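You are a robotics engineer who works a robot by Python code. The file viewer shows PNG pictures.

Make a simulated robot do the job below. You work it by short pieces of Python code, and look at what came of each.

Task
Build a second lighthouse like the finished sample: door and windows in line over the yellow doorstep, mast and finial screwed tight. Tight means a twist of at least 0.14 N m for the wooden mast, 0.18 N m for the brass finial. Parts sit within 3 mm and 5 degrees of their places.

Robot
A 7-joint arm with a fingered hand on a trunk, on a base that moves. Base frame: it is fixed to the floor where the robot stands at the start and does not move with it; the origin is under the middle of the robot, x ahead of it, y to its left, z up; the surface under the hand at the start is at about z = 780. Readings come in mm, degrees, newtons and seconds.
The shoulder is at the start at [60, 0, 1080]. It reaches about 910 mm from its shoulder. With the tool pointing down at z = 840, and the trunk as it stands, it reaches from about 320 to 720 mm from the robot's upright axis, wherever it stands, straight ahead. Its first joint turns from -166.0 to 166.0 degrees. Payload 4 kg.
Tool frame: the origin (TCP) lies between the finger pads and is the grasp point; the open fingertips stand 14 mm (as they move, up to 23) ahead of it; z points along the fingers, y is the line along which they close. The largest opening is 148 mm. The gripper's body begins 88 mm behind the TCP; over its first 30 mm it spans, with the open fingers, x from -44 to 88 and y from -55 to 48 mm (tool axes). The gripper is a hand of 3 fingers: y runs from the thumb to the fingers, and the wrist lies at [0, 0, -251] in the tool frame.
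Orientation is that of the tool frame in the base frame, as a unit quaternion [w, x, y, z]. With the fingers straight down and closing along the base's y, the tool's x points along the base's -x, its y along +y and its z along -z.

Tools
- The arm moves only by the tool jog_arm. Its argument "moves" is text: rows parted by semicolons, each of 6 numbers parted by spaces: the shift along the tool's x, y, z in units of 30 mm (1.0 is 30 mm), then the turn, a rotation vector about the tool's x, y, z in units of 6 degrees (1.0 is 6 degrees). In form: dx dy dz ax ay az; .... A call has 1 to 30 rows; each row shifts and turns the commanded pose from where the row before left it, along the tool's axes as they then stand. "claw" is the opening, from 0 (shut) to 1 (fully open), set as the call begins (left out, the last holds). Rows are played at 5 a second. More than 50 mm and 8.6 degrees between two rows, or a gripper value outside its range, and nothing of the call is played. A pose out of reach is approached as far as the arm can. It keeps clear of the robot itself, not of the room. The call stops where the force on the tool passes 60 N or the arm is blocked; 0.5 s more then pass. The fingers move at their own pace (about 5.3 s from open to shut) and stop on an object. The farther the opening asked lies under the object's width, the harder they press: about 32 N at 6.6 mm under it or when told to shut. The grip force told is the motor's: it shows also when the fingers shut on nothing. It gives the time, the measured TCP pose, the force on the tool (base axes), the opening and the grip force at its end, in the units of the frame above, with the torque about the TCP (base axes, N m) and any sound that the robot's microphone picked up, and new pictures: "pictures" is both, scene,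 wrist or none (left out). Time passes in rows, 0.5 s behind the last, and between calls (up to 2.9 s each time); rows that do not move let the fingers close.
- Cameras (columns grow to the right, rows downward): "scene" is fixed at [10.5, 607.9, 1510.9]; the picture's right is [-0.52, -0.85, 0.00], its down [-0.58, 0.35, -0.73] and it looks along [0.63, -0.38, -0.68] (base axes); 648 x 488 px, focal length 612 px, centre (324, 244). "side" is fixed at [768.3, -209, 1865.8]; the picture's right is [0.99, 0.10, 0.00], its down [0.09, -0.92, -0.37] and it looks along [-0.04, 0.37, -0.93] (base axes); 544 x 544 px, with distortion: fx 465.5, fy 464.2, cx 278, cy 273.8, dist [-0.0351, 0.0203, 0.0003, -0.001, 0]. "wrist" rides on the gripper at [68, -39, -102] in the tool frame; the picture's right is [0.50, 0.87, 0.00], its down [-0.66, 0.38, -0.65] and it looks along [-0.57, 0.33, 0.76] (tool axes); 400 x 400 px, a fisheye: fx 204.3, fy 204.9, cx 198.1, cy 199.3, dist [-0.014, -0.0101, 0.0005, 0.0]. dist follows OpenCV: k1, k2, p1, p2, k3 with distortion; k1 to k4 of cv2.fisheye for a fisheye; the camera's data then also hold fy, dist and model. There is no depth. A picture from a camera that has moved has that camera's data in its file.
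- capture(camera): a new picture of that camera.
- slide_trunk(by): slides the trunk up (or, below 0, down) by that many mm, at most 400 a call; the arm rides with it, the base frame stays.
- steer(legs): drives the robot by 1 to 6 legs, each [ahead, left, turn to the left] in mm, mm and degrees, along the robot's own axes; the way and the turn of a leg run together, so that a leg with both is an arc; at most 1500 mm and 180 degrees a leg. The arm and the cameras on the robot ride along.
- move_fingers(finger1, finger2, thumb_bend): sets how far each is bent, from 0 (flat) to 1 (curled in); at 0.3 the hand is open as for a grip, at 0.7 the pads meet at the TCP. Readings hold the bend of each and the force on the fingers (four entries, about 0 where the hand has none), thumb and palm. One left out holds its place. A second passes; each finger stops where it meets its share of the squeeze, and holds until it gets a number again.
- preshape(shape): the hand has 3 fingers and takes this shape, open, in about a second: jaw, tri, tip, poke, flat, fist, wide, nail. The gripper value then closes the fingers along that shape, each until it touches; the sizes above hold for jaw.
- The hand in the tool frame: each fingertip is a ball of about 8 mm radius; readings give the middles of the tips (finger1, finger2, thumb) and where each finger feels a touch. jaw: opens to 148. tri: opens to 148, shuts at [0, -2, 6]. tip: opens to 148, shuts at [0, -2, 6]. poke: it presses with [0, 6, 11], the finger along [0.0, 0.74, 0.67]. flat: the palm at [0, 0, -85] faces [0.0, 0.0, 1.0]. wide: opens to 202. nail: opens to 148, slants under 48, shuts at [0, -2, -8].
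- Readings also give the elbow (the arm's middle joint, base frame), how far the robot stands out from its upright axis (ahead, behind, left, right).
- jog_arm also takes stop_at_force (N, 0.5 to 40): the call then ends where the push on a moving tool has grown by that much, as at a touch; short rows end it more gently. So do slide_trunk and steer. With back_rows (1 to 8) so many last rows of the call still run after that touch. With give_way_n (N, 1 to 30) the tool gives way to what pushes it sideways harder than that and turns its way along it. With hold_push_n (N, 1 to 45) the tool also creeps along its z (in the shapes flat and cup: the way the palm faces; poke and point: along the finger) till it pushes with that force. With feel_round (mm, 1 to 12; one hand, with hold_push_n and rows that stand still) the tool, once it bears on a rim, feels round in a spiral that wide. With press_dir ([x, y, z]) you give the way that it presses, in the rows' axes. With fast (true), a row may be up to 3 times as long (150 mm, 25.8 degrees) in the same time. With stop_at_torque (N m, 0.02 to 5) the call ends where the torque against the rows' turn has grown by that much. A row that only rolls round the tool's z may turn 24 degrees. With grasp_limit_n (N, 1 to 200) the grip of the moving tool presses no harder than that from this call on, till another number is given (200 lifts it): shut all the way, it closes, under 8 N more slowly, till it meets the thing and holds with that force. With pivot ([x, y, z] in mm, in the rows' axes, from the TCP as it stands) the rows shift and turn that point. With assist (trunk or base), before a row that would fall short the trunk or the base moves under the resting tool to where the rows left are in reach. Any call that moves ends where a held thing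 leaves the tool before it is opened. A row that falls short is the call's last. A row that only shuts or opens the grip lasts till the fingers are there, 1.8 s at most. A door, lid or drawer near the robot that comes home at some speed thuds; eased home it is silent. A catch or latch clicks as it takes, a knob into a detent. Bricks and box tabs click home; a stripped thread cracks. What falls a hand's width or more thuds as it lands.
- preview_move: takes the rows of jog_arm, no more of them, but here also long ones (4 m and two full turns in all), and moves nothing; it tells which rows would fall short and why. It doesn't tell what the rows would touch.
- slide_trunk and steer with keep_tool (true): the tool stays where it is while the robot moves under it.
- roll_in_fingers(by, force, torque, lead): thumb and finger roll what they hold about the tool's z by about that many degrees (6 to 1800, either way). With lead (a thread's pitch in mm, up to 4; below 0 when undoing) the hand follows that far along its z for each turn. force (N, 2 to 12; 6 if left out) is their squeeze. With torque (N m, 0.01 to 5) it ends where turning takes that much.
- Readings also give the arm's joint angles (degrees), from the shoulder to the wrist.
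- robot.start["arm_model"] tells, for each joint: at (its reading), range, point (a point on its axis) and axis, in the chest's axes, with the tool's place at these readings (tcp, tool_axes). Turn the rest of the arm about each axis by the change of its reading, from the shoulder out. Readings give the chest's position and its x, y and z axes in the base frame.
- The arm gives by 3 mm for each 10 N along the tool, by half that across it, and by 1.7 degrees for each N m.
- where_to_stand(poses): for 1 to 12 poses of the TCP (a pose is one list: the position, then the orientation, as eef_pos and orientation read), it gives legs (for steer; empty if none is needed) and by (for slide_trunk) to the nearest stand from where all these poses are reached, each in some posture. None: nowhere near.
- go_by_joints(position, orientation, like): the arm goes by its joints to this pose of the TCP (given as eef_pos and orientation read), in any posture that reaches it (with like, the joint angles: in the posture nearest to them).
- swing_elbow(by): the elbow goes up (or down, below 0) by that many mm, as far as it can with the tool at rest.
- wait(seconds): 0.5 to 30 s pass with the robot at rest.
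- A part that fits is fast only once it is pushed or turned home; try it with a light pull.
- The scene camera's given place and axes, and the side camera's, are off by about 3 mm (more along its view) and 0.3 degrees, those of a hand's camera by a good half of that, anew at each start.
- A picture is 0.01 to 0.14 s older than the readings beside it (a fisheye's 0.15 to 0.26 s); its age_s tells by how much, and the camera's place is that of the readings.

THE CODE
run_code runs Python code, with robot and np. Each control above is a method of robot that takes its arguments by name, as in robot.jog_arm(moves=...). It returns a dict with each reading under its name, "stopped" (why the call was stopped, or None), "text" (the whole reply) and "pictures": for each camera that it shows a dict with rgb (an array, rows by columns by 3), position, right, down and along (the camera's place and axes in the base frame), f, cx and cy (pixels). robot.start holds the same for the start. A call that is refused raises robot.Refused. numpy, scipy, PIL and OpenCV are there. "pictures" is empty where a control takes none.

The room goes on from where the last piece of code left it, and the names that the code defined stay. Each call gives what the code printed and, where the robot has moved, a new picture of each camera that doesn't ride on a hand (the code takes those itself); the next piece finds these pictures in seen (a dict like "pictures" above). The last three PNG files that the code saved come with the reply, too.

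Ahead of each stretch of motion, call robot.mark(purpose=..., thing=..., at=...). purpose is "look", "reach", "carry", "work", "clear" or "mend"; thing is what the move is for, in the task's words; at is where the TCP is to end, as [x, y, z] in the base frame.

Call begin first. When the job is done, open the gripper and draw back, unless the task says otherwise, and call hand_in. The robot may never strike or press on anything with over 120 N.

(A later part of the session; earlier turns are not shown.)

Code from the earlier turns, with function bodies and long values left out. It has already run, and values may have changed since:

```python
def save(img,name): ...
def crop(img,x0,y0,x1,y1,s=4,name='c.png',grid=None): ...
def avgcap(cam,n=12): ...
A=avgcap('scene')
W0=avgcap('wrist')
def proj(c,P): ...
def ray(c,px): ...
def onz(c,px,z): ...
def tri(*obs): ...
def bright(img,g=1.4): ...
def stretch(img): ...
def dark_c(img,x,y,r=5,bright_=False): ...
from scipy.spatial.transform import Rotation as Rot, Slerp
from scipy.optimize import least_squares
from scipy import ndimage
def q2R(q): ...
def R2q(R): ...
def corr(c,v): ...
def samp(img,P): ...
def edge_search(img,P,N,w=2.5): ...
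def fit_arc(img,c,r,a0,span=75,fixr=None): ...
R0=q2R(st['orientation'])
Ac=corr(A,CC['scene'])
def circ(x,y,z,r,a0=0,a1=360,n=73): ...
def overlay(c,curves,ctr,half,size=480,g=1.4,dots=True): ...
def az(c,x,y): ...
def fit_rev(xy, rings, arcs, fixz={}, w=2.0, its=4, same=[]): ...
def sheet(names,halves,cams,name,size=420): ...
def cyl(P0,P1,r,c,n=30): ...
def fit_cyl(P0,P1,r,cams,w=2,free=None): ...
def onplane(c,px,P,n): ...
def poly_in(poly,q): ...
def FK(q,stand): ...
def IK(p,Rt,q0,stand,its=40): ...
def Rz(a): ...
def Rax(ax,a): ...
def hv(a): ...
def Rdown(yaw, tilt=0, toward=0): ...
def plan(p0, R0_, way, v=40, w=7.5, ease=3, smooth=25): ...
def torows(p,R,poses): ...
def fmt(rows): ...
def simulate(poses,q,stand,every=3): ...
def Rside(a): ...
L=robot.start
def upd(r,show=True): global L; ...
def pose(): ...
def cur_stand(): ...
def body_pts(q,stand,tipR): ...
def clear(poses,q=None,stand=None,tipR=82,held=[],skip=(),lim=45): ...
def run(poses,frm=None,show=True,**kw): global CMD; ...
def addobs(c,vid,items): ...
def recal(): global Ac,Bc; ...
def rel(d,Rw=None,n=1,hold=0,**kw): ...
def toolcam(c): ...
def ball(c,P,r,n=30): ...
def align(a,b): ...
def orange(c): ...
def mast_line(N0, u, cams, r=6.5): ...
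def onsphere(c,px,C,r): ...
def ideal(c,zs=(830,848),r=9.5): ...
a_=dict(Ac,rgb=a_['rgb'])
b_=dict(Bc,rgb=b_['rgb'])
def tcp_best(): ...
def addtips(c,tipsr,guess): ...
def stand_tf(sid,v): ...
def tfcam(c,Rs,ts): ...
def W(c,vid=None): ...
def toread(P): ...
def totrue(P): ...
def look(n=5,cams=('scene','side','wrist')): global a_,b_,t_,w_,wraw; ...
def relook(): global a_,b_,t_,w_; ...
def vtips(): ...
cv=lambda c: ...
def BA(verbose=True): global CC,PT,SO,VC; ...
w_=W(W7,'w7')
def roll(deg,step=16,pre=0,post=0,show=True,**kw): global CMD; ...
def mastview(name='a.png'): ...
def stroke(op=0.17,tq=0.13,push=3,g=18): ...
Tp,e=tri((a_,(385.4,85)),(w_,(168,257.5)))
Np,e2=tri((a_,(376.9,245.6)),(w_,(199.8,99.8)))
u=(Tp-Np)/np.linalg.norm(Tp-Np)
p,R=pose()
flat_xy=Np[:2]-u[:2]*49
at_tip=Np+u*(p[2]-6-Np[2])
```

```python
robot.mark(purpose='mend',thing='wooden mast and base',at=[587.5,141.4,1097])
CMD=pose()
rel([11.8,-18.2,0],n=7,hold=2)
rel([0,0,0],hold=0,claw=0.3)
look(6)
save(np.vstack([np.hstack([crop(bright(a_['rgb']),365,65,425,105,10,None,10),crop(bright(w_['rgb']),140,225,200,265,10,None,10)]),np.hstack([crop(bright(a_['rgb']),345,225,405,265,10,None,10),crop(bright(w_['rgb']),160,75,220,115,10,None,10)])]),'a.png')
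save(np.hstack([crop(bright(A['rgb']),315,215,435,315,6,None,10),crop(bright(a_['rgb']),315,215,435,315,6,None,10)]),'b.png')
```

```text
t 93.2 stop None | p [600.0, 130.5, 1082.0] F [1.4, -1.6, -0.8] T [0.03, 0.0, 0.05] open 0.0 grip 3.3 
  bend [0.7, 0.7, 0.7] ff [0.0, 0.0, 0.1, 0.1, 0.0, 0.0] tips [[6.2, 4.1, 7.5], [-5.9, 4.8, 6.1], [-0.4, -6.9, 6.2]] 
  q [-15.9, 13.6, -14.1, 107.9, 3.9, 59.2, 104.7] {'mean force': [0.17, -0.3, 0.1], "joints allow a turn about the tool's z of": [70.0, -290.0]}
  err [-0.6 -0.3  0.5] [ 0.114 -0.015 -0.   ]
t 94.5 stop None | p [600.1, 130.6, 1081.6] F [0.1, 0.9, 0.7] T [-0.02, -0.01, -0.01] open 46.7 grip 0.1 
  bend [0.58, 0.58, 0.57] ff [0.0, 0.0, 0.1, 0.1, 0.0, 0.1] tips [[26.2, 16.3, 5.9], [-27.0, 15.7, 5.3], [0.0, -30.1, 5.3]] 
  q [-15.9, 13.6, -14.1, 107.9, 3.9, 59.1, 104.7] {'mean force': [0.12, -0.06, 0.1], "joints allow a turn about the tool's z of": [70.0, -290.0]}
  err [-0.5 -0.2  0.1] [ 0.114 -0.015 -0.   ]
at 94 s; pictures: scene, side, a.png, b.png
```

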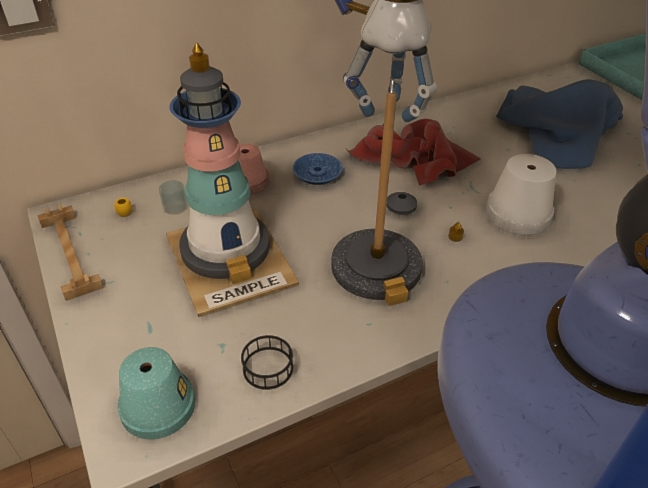

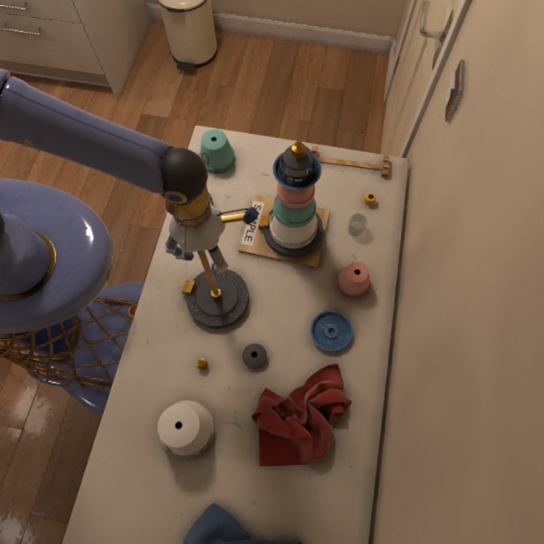

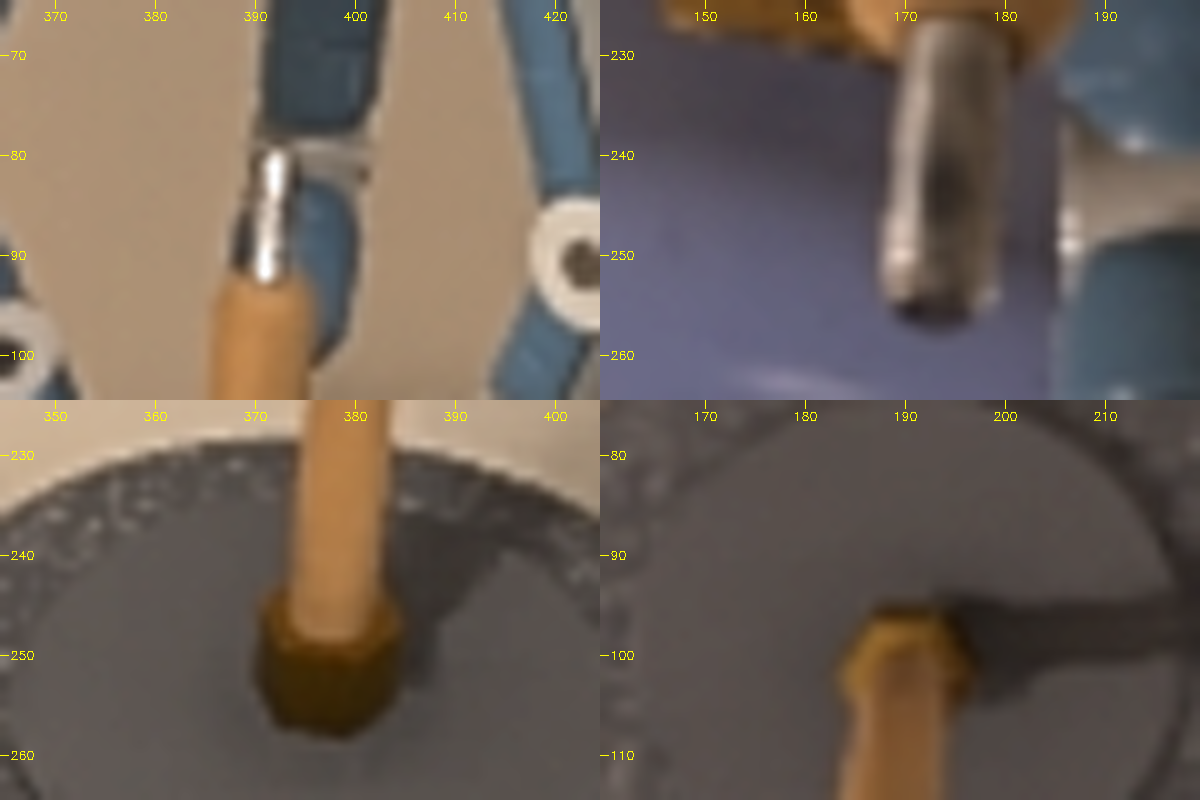

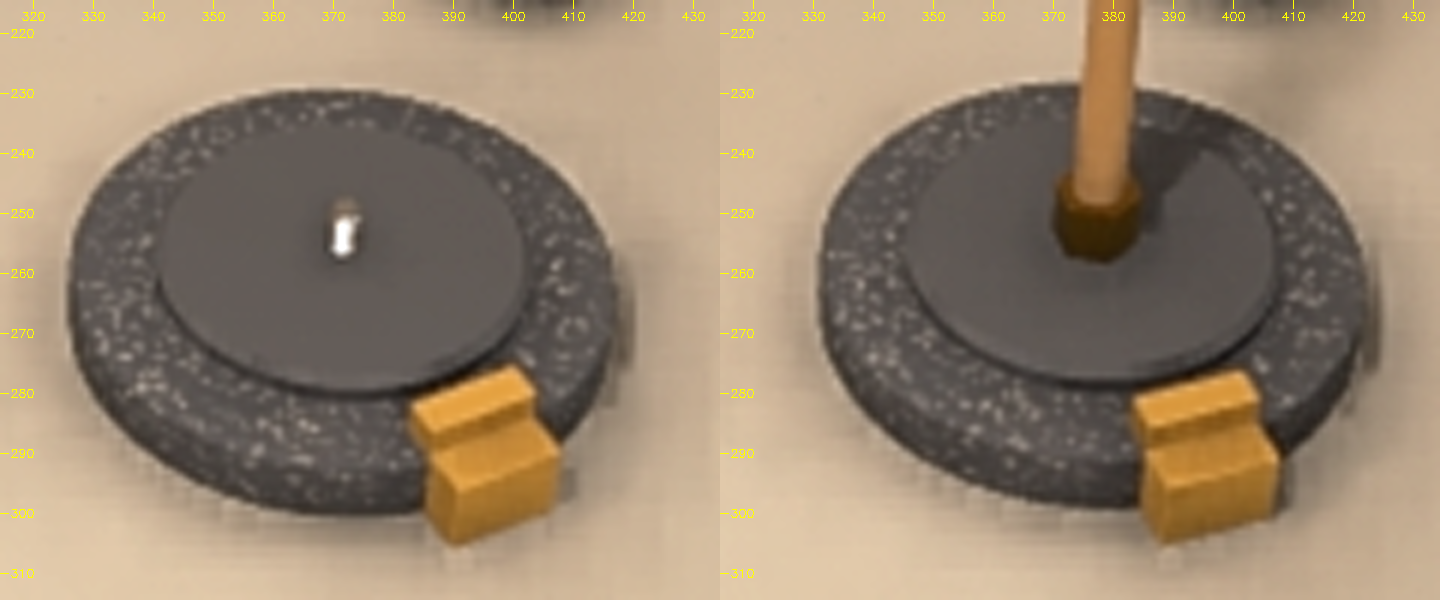

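```python
Tp,e=tri((a_,(392,79.8)),(w_,(173.2,252.5)));Np,e2=tri((a_,(377.7,246.3)),(w_,(190,101.8)));print(Tp,e,Np,e2)
def tcp_best():
    p,R=pose();Mw=np.stack([wraw[k] for k in('right','down','along')],1);Mt=np.stack([R0.T@W0[k] for k in('right','down','along')],1)
    Rc=Rot.from_matrix(Mw@np.linalg.inv(Mt)).as_matrix()
    return 0.5*p+0.5*(w_['position']-R@t_['position']),Rot.from_matrix([R,Rc]).mean().as_matrix()
p,R=tcp_best();print(p,R[:,2])
BX=0.5*(Tp+Np)[:2];print(BX)
run(plan(p,R,[((*Tp[:2],1098),R)],v=12,ease=1),frm=(p,R),claw=0.22)
roll(-144,24)
upd(robot.jog_arm(moves='0 0 0 0 0 0; 0 0 0 0 0 0; 0 0 0 0 0 0',claw=0.025,grasp_limit_n=200))
```

```text
[ 585.92   142.113 1125.827] [array([ 0.06, -0.04]), array([-0.12, -0.13])] [587.1   141.906 827.092] [array([-0.59,  0.07]), array([0.38, 0.38])]
[ 600.028  131.21  1081.724] [-0.003 -0.001 -1.   ]
[586.51 142.01]
t 95.7 stop None | p [585.2, 142.3, 1098.9] F [0.7, 0.6, 0.1] T [0.02, -0.01, 0.01] open 30.4 grip 0.0 
  bend [0.66, 0.65, 0.62] ff [0.0, 0.0, 0.0, 0.0, 0.0, 0.0] tips [[14.5, 9.3, 3.7], [-16.3, 9.0, 4.5], [0.0, -21.2, 5.2]] 
  q [-17.5, 10.3, -13.6, 109.0, 2.8, 61.1, 107.2] {"joints allow a turn about the tool's z of": [70.0, -280.0]}
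  err [-0.72   0.187  0.9  ] [ 0.046 -0.053 -0.002]
t 97.3 stop None | p [586.1, 143.0, 1098.7] F [0.0, 0.2, 0.1] T [0.01, 0.02, 0.03] open 32.7 grip 0.1 
  bend [0.61, 0.61, 0.62] ff [0.0, 0.0, 0.0, 0.1, 0.1, 0.0] tips [[21.8, 12.2, 6.2], [-20.0, 12.0, 5.2], [-0.1, -23.7, 5.7]] 
  q [-4.1, 10.0, 1.5, 109.2, -0.4, 60.8, -33.8] {"joints allow a turn about the tool's z of": [210.0, -140.0]}
t 99.6 stop None | p [585.7, 141.8, 1098.1] F [-1.2, -1.0, 0.7] T [-0.05, 0.06, -0.05] open 8.8 grip 19.2 
  bend [0.69, 0.68, 0.68] ff [18.7, 21.0, 0.0, 0.1, 23.3, 0.0] tips [[8.9, 5.9, 4.8], [-11.0, 7.1, 4.5], [-0.3, -10.6, 6.3]] 
  q [-4.2, 10.1, 1.5, 109.2, -0.5, 60.7, -33.6] {'mean force': [-0.71, -0.88, -0.06], 'touch': [[5.1, 3.3, 4.9], [-7.4, 5.0, 5.5], [-0.6, -6.7, 6.9]], "joints allow a turn about the tool's z of": [210.0, -140.0]}
at 100 s; pictures: scene, side
```

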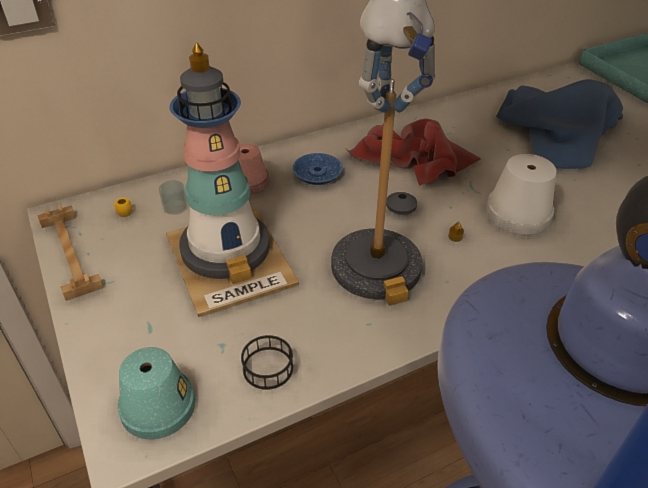

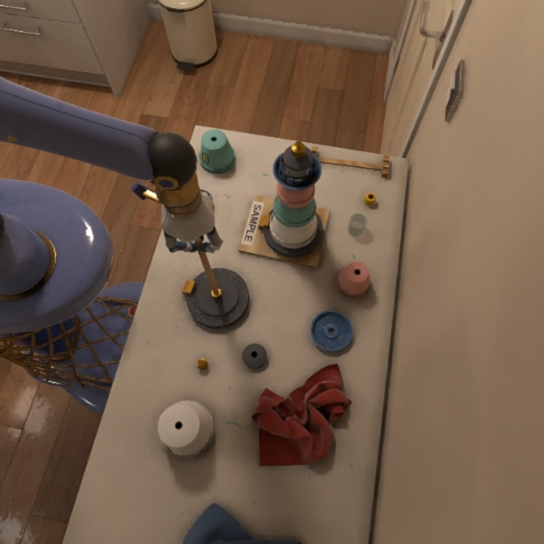

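```python
robot.mark(purpose='work',thing='wooden mast',at=[*BX,1097])
def tipinfo():
    t=np.array(L['fingertips']);c=t[:,:2].mean(0);d=t[:,:2]-c
    an=(np.degrees(np.arctan2(d[:,1],d[:,0]))-[30,150,270]+180)%360-180
    return 'ctr %s twist %s r %s'%(np.round(c,1),np.round(an),np.round(np.linalg.norm(d,axis=1),1))
def brief(): print('t',L['time_s'],'j7',L['joint angles'][6],'z',L['eef_pos'][2],'F',L['ft_force'],'Tz',L['torque'][2],'ff',[L['finger forces'][i] for i in(0,1,4)],'grip',L['finger_force'],tipinfo(),L['stopped'] or '',L.get('sound',''))
for k in range(3):
    roll(8,4,show=False,stop_at_torque=0.12,**({'hold_push_n':4} if k==0 else {}));brief()
    if L['stopped'] or np.linalg.norm(np.array(L['fingertips'])[:,:2].mean(0))>2.8 or L['torque'][2]>0.17: break
```

```text
t 100.5 j7 -26.1 z 1097.3 F [0.0, -1.2, 2.4] Tz -0.01 ff [20.7, 19.7, 23.2] grip 27.8 ctr [-0.2  0.6] twist [-7. -3. -1.] r [11.2 12.2 11.2]  
t 101.4 j7 -18.7 z 1096.9 F [1.8, -2.7, 3.6] Tz 0.06 ff [28.2, 24.6, 30.4] grip 29.4 ctr [0.9 0.6] twist [-10. -13.  -5.] r [10.5 12.  11.8]  
t 102.3 j7 -11.1 z 1096.5 F [-1.9, -2.4, 3.1] Tz 0.15 ff [29.5, 25.0, 34.9] grip 29.8 ctr [ 1.6 -0.2] twist [-15. -14.  -9.] r [10.5 11.8 11.1]
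at 102 s; pictures: scene, side
```

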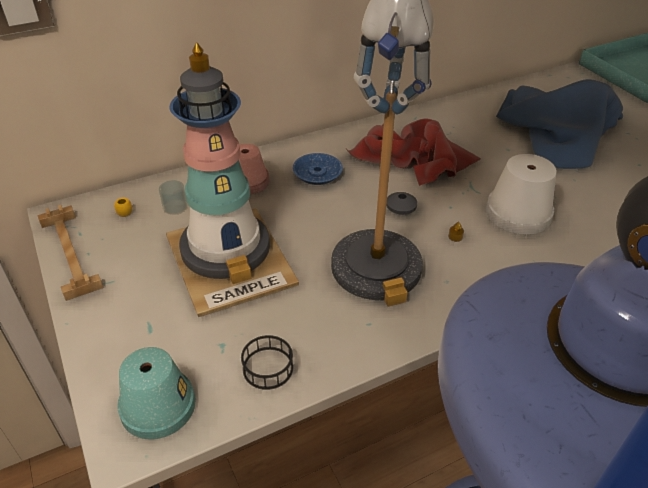

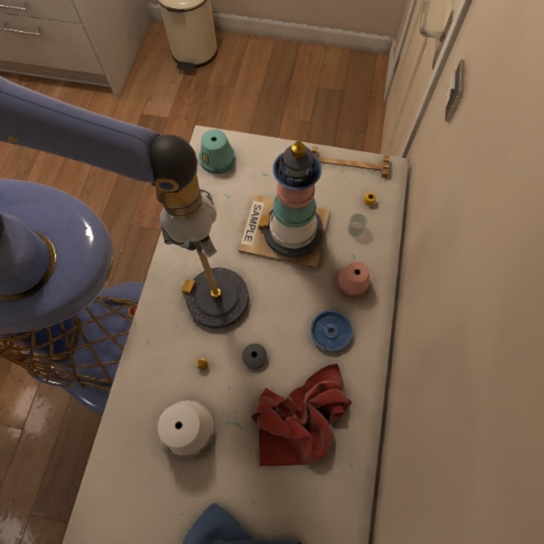

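```python
def base_pose(c,ref,x0):
    # register the speckled ring of the base against the start picture
    a=np.radians(np.arange(0,360,1.5));P=np.concatenate([np.c_[r*np.cos(a),r*np.sin(a)] for r in np.arange(58,73,1.5)])
    ang=np.degrees(np.arctan2(P[:,1],P[:,0]))%360;P=P[(np.abs(ang-170)>22)&(np.abs(ang-318)>25)]
    def g(c,X):
        f=c['rgb'].astype(float).sum(2);f=ndimage.gaussian_filter(f,.6)/ndimage.gaussian_filter(f,3);q=proj(c,X);return ndimage.map_coordinates(f,[q[:,1],q[:,0]],order=1)
    r0=g(ref,np.c_[P+[587.8,151.1],np.full(len(P),801.5)])
    f=lambda v:g(c,np.c_[P@Rz(v[2])[:2,:2].T+v[:2],np.full(len(P),801.5)])-r0
    best=min((np.sum(f(np.r_[x0,t])**2),t) for t in np.arange(-25,5,1.))
    s=least_squares(f,np.r_[x0,best[1]],diff_step=None,x_scale=1,loss='soft_l1',f_scale=.05);return s.x,np.sqrt(np.mean(s.fun**2))/r0.std()
print(base_pose(a_,Ac,BX));aprev=a_
look(6);print(base_pose(a_,Ac,BX))
save(np.hstack([crop(bright(aprev['rgb']),315,215,435,315,6,None,10),crop(bright(a_['rgb']),315,215,435,315,6,None,10)]),'b.png')
crop(bright(w_['rgb'],1.8),140,70,260,250,6,'a.png',10)
```

```text
(array([586.152, 142.165,  -7.445]), np.float64(0.38835388331571424))
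(array([585.352, 142.715,  -8.337]), np.float64(0.40265464463060907))
at 102 s; pictures: b.png, a.png
```

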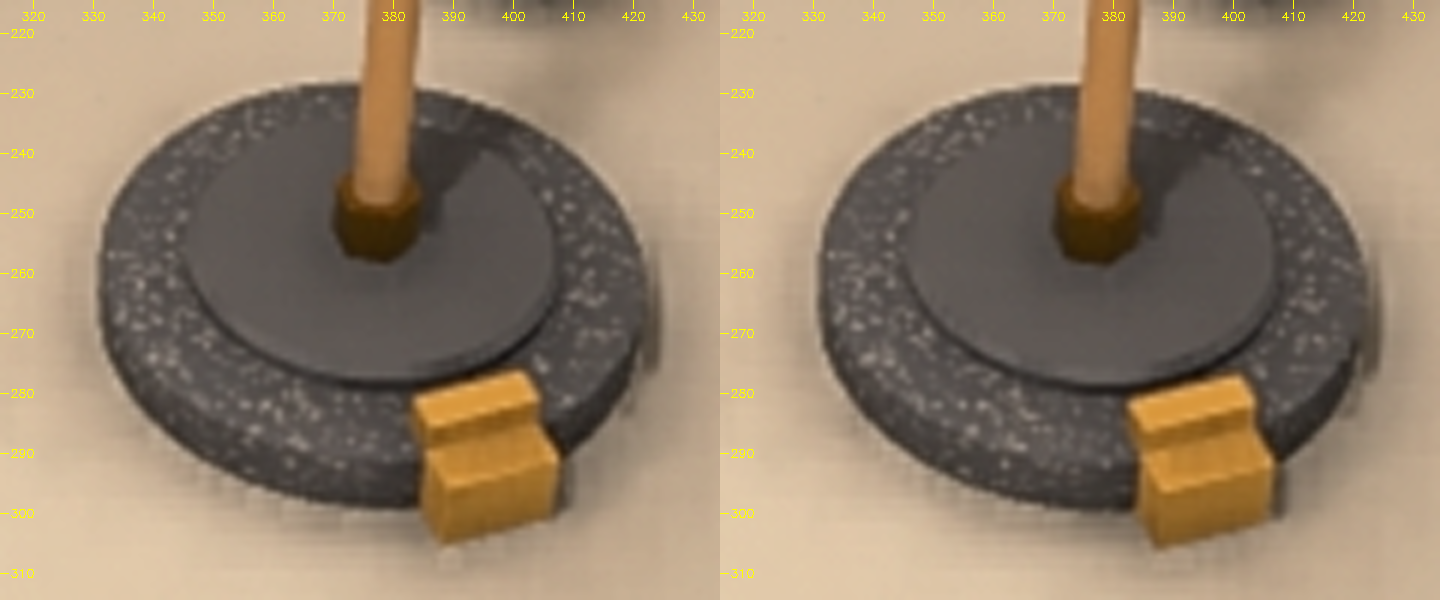

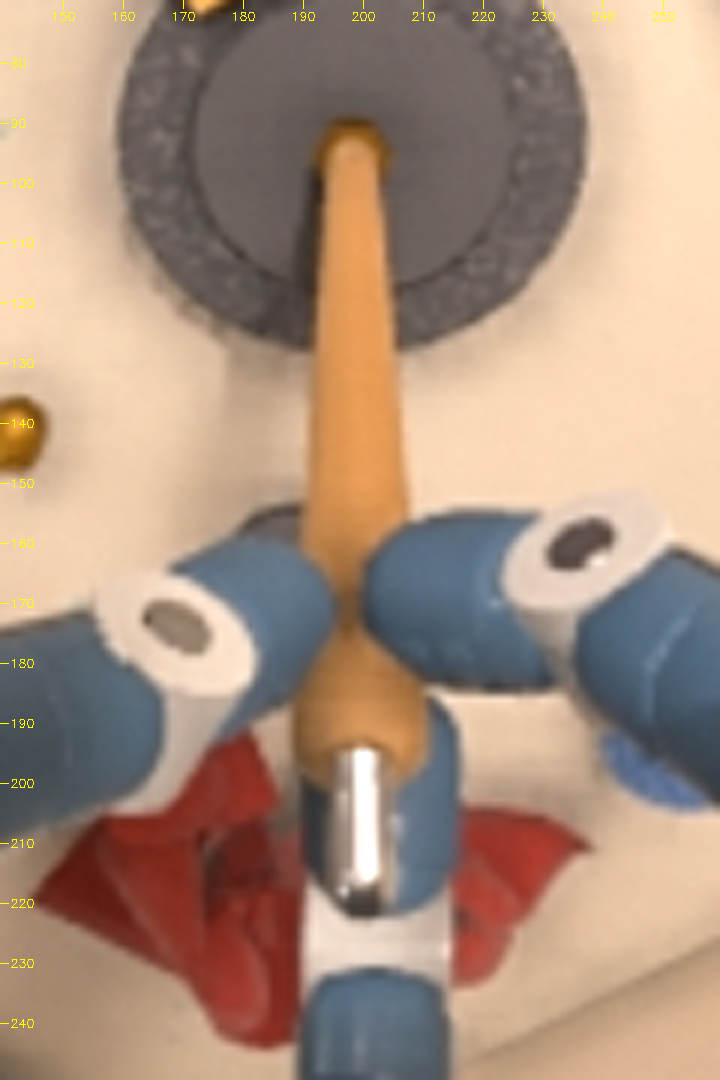

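```python
CMD=pose()
rel([-0.3,-0.8,0],hold=2,hold_push_n=12,show=False);brief()
for k in range(3):
    roll(4,2,show=False);brief()
    if L['stopped'] or np.linalg.norm(np.array(L['fingertips'])[:,:2].mean(0))>2.8 or L['torque'][2]>0.2: break
look(4);print(base_pose(a_,Ac,BX))
crop(bright(w_['rgb'],1.8),140,70,260,250,6,'a.png',10)
save(np.hstack([crop(bright(aprev['rgb'],2),357,230,397,270,12,None,10),crop(bright(a_['rgb'],2),357,230,397,270,12,None,10)]),'b.png')
```

```text
t 103.4 j7 -11.3 z 1096.2 F [0.3, -0.7, 11.4] Tz 0.16 ff [30.6, 27.6, 34.5] grip 28.9 ctr [1.1 0.4] twist [ -9. -10.  -6.] r [11.1 11.9 11.6]  
t 104.3 j7 -7.4 z 1096.2 F [-0.2, -1.0, 10.2] Tz 0.22 ff [30.7, 29.4, 35.3] grip 29.6 ctr [1.1 0.4] twist [ -9. -10.  -6.] r [11.1 11.9 11.6]  
(array([585.321, 142.726,  -8.38 ]), np.float64(0.40642473992088646))
at 104 s; pictures: scene, side, a.png, b.png
```

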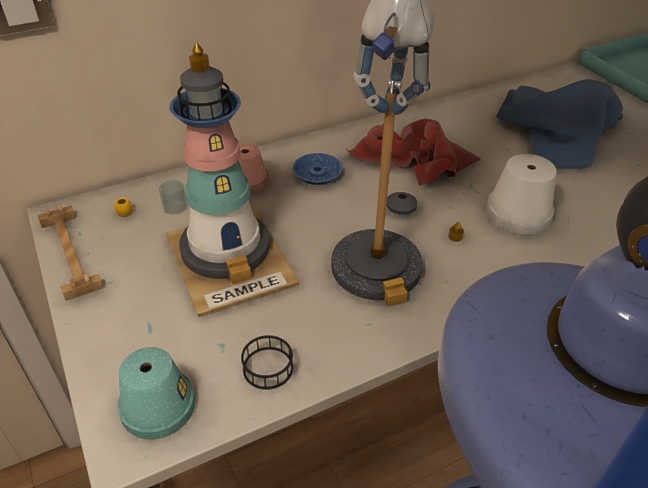

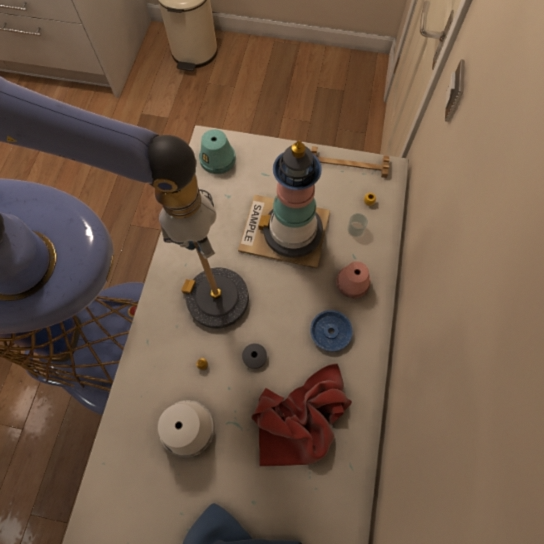

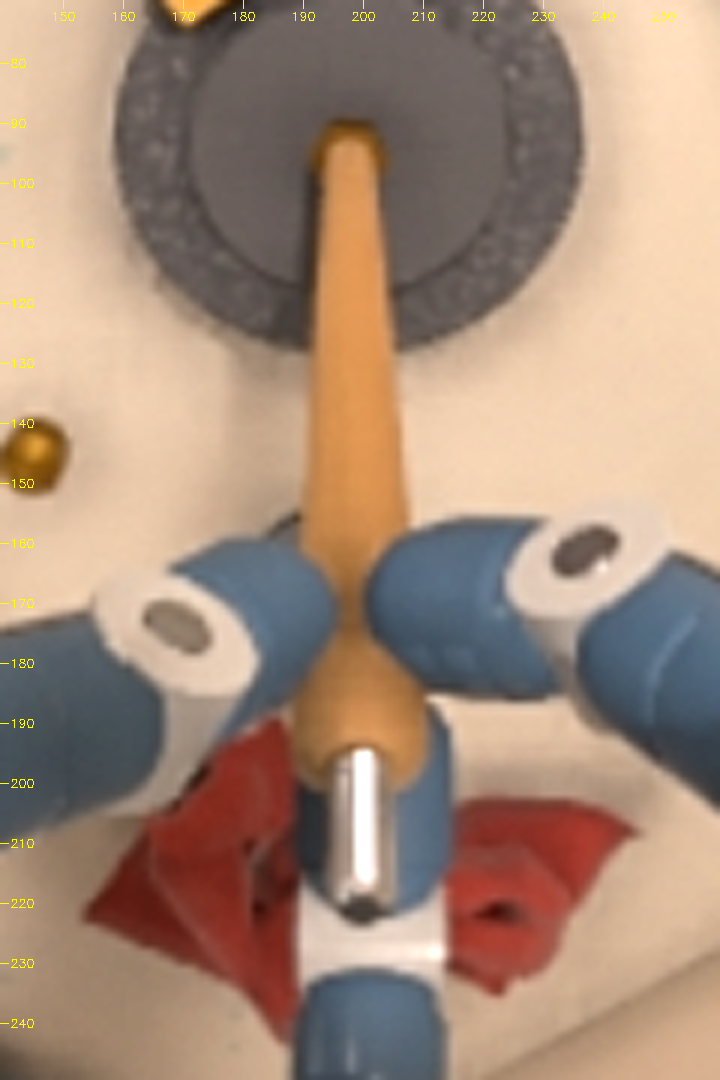

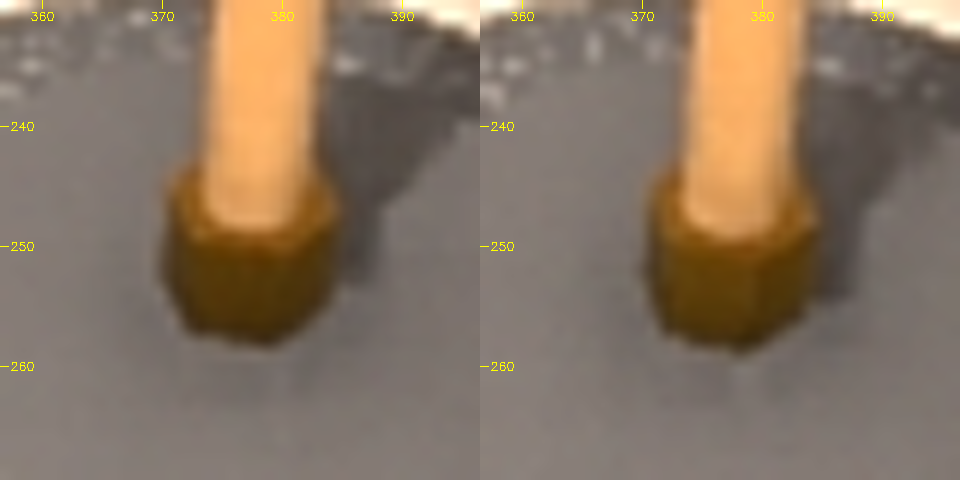

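```python
def tq(n=3):
    v=[]
    for i in range(n): upd(robot.wait(seconds=0.5),False);v.append(L['torque'][2])
    print('Tz',v,np.mean(v),L['mean force']);return np.mean(v)
tq(4);brief()
```

```text
Tz [0.21, 0.19, 0.01, -0.03] 0.095 [-1.39, 2.58, 1.88]
t 106.4 j7 -7.1 z 1092.8 F [-1.8, 1.2, 1.1] Tz -0.03 ff [2.3, 2.0, 0.1] grip 0.1 ctr [-4.3  0.6] twist [26. 39. 29.] r [10.2  9.7  7.9]
at 106 s; pictures: scene, side
```

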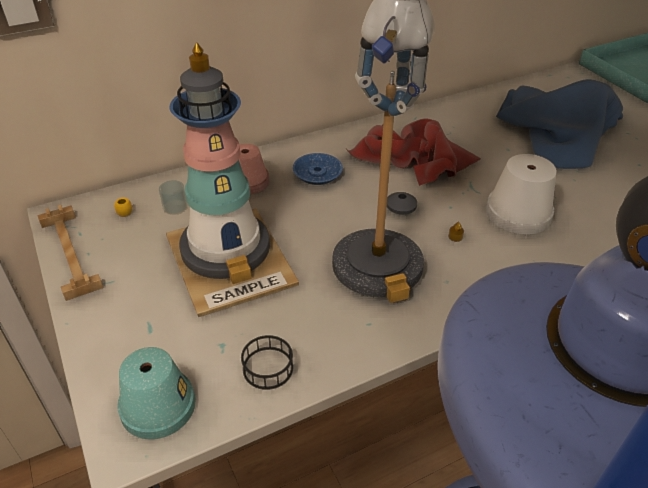

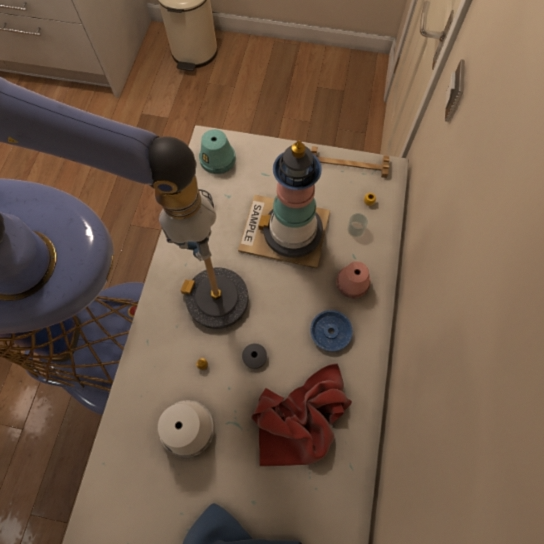

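```python
print(L['text']);a2=a_
look(6);print(base_pose(a_,Ac,BX))
crop(bright(w_['rgb'],1.8),140,70,280,250,6,'a.png',10)
save(np.hstack([crop(bright(c['rgb'],2),357,230,397,270,12,None,10) for c in(aprev,a2,a_)]),'b.png')
save(np.hstack([crop(bright(c['rgb'],1.6),320,50,440,315,4,None,10) for c in(a2,a_)]),'c.png')
```

```text
time_s: 106.4
eef_pos: [583.7, 142.7, 1092.8]
orientation: [-0.005, 0.634, 0.774, 0.002]
ft_force: [-1.8, 1.2, 1.1]
mean force: [-1.39, 2.58, 1.88]
torque: [0.02, -0.03, -0.03]
opening: 0.0
finger_force: 0.1
shape: jaw
bend: [0.71, 0.68, 0.75]
finger forces: [2.3, 2.0, 0.0, 0.0, 0.1, 0.0]
fingertips: [[1.4, 9.0, 3.8], [-13.9, -1.0, 6.7], [-0.5, -6.3, 5.1]]
touch: [[-4.5, 9.3, 3.9], [-13.3, 5.9, 2.6], -]
joint angles: [-6.2, 10.3, -1.3, 110.0, 0.9, 59.9, -7.1]
elbow: [286.8, 114.4, 1473.2]
trunk travel left (down, up): [-585.0, 5.0]
robot x, y, heading: [131.3, 106.2, -0.2]
stands out: [502.0, 329.0, 333.0, 290.0]
chest position: [133.1, 107.2, 1150.2]
chest axes: [[1.0, -0.0052, 0.0003], [0.0052, 1.0, -0.0002], [-0.0003, 0.0002, 1.0]]
(array([586.717, 139.886,  -6.707]), np.float64(0.4931000525445861))
at 107 s; pictures: a.png, b.png, c.png
```

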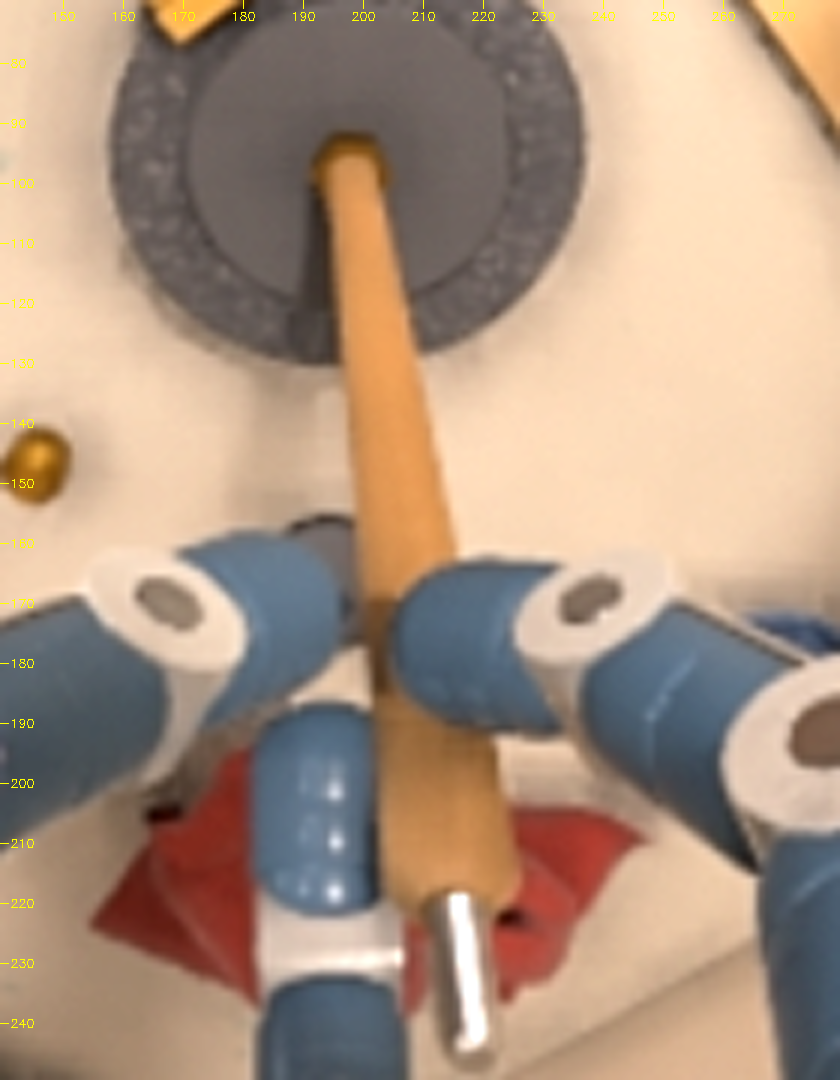

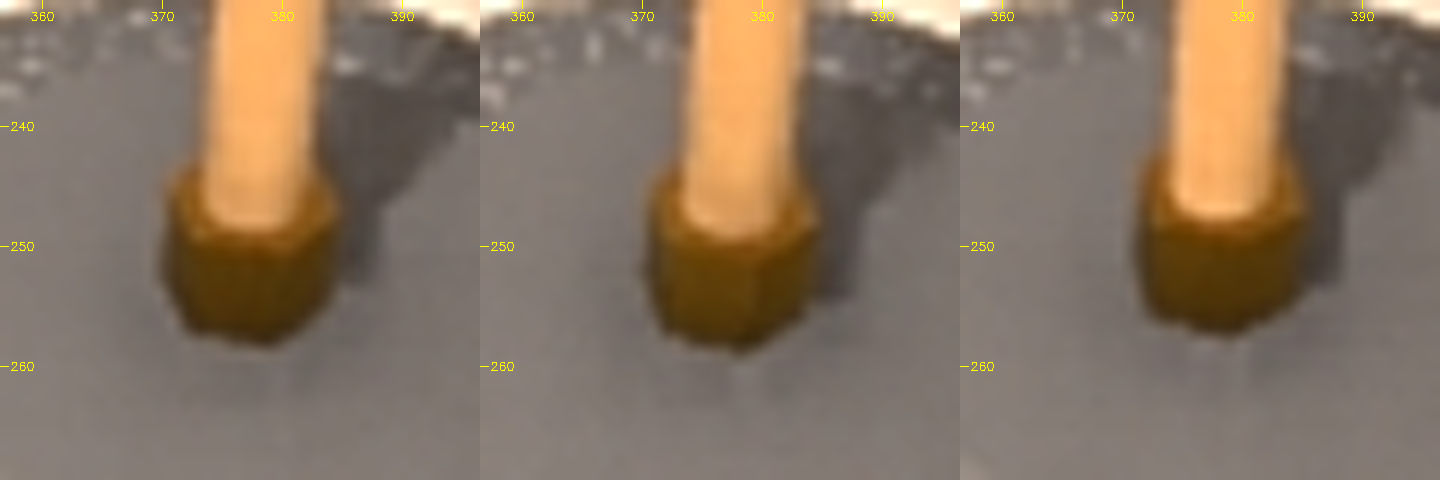

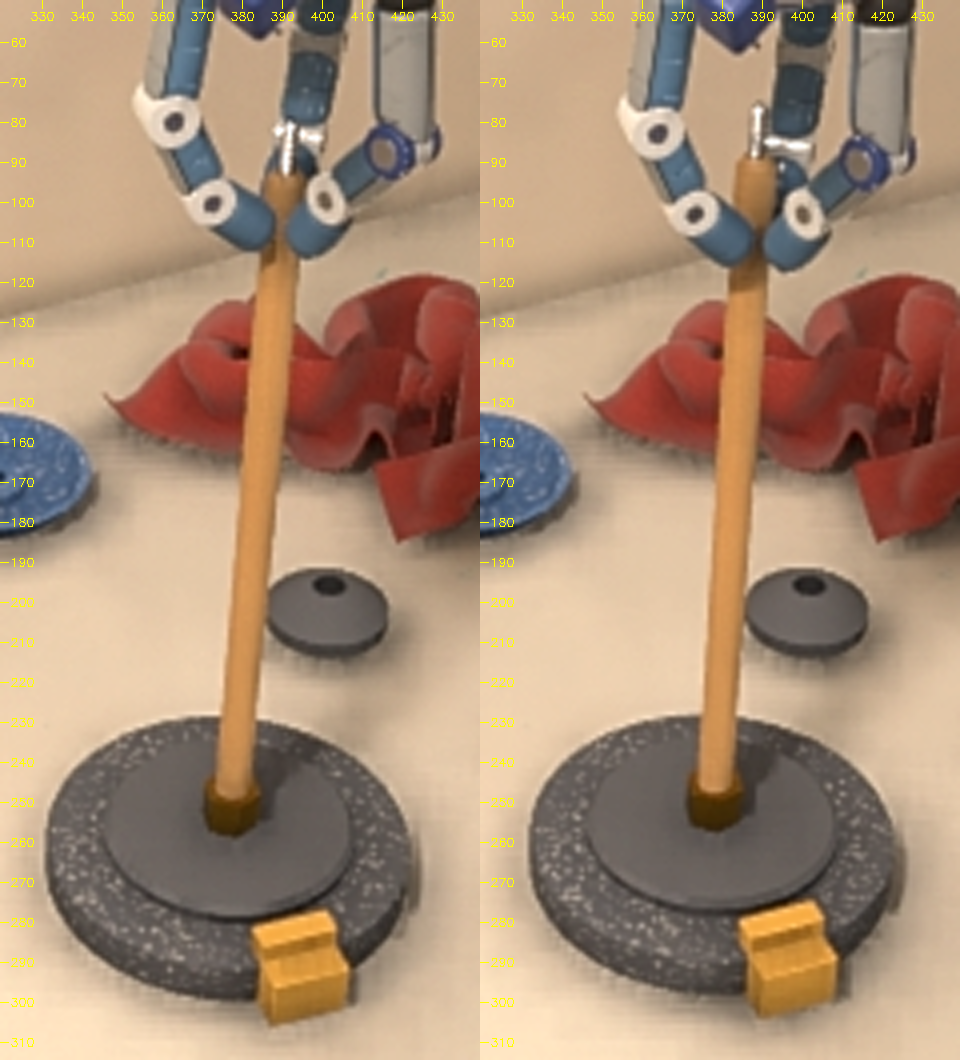

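```python
robot.mark(purpose='mend',thing='wooden mast and base',at=[586,141,1097])
Tp,e=tri((a_,(388.8,76)),(w_,(217.3,243)));print(Tp,e)
CMD=pose()
rel([-8,3,0],n=4)
rel([0,0,0],claw=0.24)
look(6);bp,e=base_pose(a_,Ac,BX);print(bp,e)
save(np.hstack([crop(bright(c['rgb'],2),357,230,397,270,12,None,10) for c in(aprev,a2,a_)]),'b.png')
save(np.hstack([crop(bright(a_['rgb']),365,65,425,115,10,None,10),crop(bright(w_['rgb']),185,205,245,255,10,None,10)]),'a.png')
```

```text
[ 617.587  123.795 1112.042] [array([-0.5 ,  0.11]), array([-0.93,  0.39])]
t 107.2 stop stopped in row 1: the held thing left the tool; the commanded pose is now the measured one | p [583.7, 143.2, 1092.3] F [-0.4, 0.5, 0.7] T [-0.02, -0.02, 0.0] open 4.6 grip 0.1 
  bend [0.68, 0.66, 0.69] ff [0.9, 3.0, 0.0, 0.1, 3.4, 0.1] tips [[10.7, 2.9, 7.2], [-9.0, 10.9, 7.3], [0.1, -12.9, 7.8]] 
  q [-6.3, 10.3, -1.3, 110.0, 0.7, 59.9, -6.9] {'touch': [[4.1, 0.8, 7.4], [-7.3, 5.5, 7.3], [-1.9, -7.2, 6.9]], "joints allow a turn about the tool's z of": [180.0, -170.0], 'stopped in row 1': 'the held thing left the tool; the commanded pose is now the measured one'}
time_s: 107.2
eef_pos: [583.7, 143.2, 1092.3]
orientation: [-0.005, 0.634, 0.774, 0.001]
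ft_force: [-0.4, 0.5, 0.7]
torque: [-0.02, -0.02, 0.0]
opening: 4.6
finger_force: 0.1
shape: jaw
bend: [0.68, 0.66, 0.69]
finger forces: [0.9, 3.0, 0.0, 0.1, 3.4, 0.1]
fingertips: [[10.7, 2.9, 7.2], [-9.0, 10.9, 7.3], [0.1, -12.9, 7.8]]
touch: [[4.1, 0.8, 7.4], [-7.3, 5.5, 7.3], [-1.9, -7.2, 6.9]]
joint angles: [-6.3, 10.3, -1.3, 110.0, 0.7, 59.9, -6.9]
elbow: [286.8, 114.4, 1473.2]
joints allow a turn about the tool's z of: [180.0, -170.0]
trunk travel left (down, up): [-585.0, 5.0]
robot x, y, heading: [131.4, 106.2, -0.2]
stands out: [502.0, 329.0, 333.0, 290.0]
chest position: [133.5, 107.3, 1150.2]
chest axes: [[1.0, -0.0051, 0.0], [0.0051, 1.0, -0.0003], [0.0, 0.0003, 1.0]]
stopped in row 1: the held thing left the tool; the commanded pose is now the measured one
t 108.4 stop None | p [583.5, 141.1, 1092.2] F [-0.1, -0.5, 0.7] T [0.03, -0.02, -0.01] open 35.8 grip 0.0 
  bend [0.6, 0.6, 0.6] ff [0.1, 0.0, 0.2, 0.0, 0.1, 0.1] tips [[22.4, 12.9, 6.5], [-22.9, 12.4, 5.6], [-0.2, -26.7, 6.1]] 
  q [-6.3, 10.3, -1.3, 110.1, 0.7, 59.8, -7.0] {'mean force': [0.03, 0.56, 0.19], "joints allow a turn about the tool's z of": [180.0, -170.0]}
  err [-0.2 -2.1 -0.1] [-0.073 -0.088 -0.073]
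[584.797 141.077  -7.088] 0.39344512521968145
at 108 s; pictures: scene, side, b.png, a.png
```

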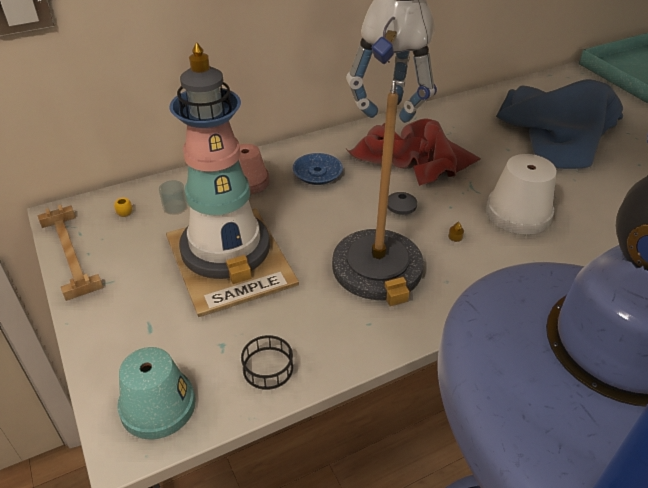

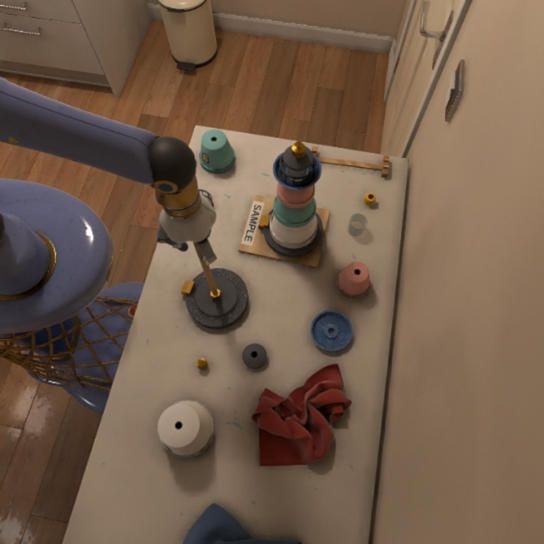

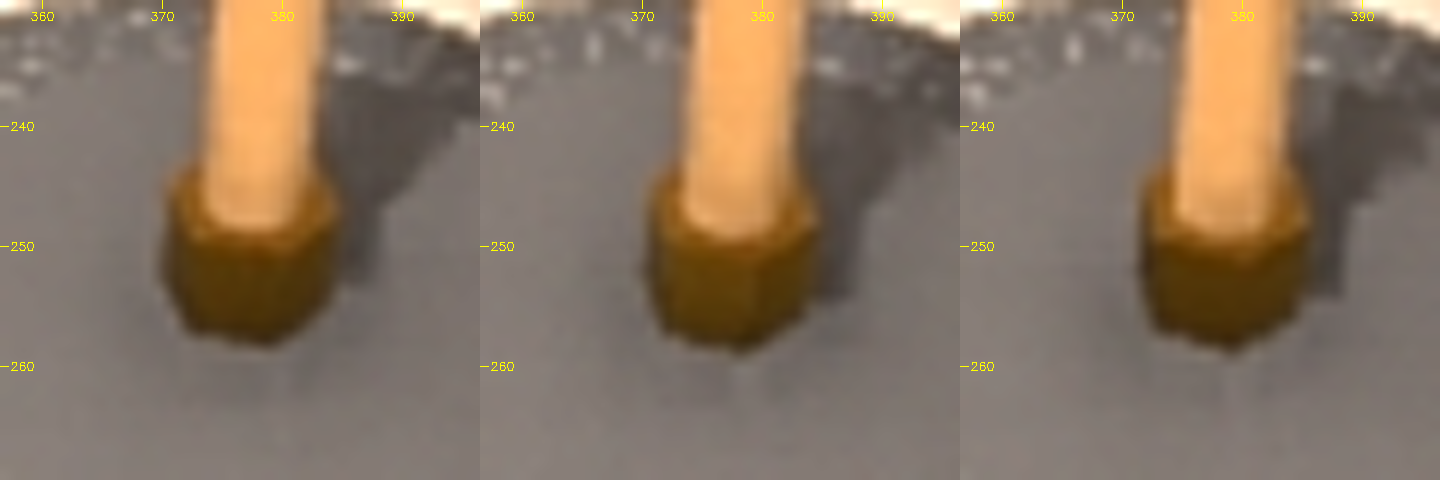

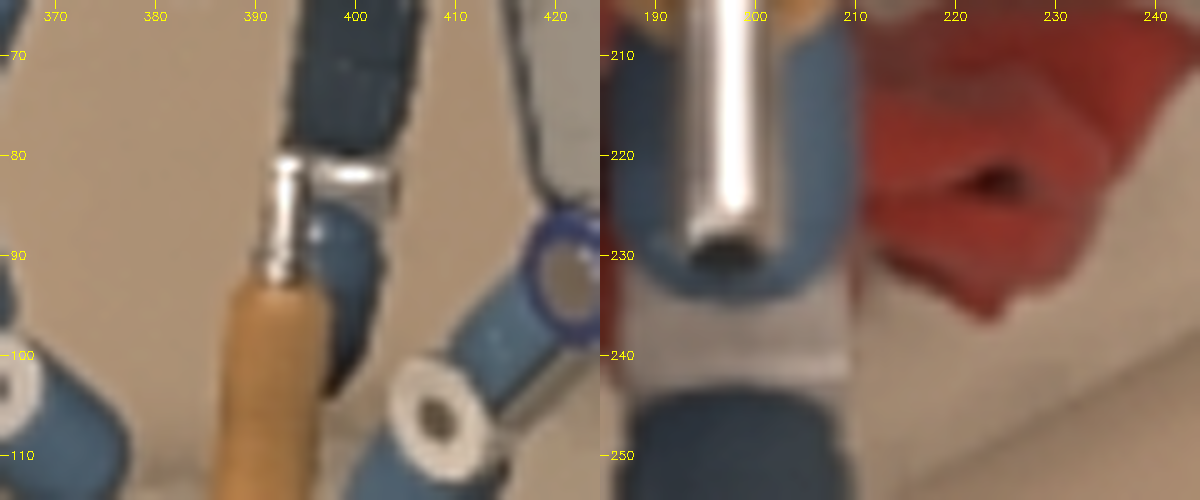

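```python
p,R=tcp_best();mt=onplane(t_,(197,228.5),(0,0,p[2]-1125.5),(0,0,1));print(mt,R@mt)
BX=bp[:2];d=np.r_[0.5*(R@mt)[:2]+0.5*(BX-p[:2]),3];print(d)
robot.mark(purpose='work',thing='wooden mast',at=[*BX,1094])
CMD=pose();rel(d,hold=7,claw=0.0,grasp_limit_n=27,show=False);brief()
roll(33,3,pre=2,show=False,stop_at_torque=0.19,hold_push_n=10);brief()
if L['torque'][2]>0.19:
    CMD=pose();rel([0,0,3],hold=1,claw=0.3,show=False);brief()
    look(6);bp,e=base_pose(a_,Ac,BX);print(bp,e)
    save(np.hstack([crop(bright(c['rgb'],2),357,230,397,270,12,None,10) for c in(aprev,a2,a_)]),'b.png')
```

```text
[ -2.411   0.362 -34.293] [ 0.971 -2.51  34.274]
[ 0.83  -1.528  3.   ]
t 110.8 j7 -7.3 z 1093.6 F [0.3, -1.6, 0.4] Tz 0.03 ff [16.3, 15.9, 15.8] grip 18.5 ctr [-0.2 -1.2] twist [ 2. -3.  4.] r [11.2 12.3 12.7]  
t 113.9 j7 24.8 z 1091.3 F [-2.3, -2.3, 10.7] Tz 0.14 ff [26.8, 27.1, 29.0] grip 26.3 ctr [ 1.2 -0.9] twist [-15. -17.  -5.] r [ 9.4 11.9 11.1]
at 114 s; pictures: scene, side
```

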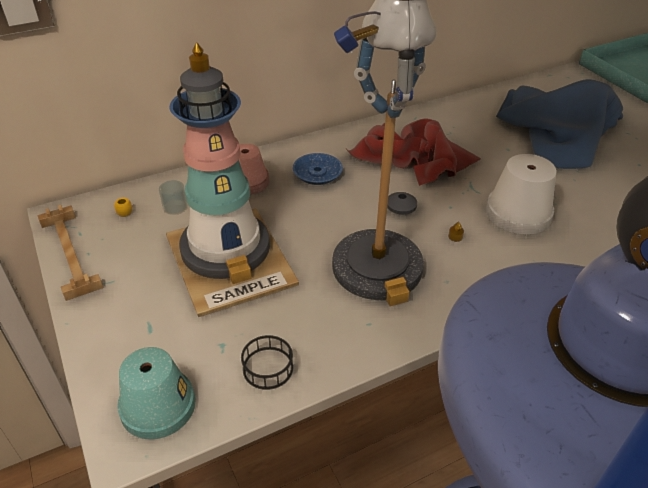

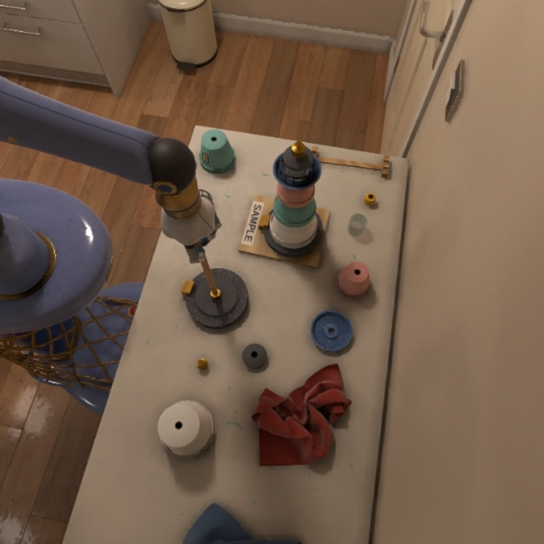

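```python
a3=a_;b3=b_;look(8);print(base_pose(a_,Ac,BX))
save(np.vstack([np.hstack([crop(bright(c['rgb'],2),357,230,397,270,12,None,10) for c in(a3,a_)]),np.hstack([crop(bright(c['rgb'],1.3),205,283,225,303,24,None,10) for c in(b3,b_)])]),'b.png')
crop(bright(w_['rgb'],1.8),140,70,260,250,6,'a.png',10)
```

```text
(array([584.807, 141.087,  -7.097]), np.float64(0.3941798625324187))
at 114 s; pictures: b.png, a.png
```

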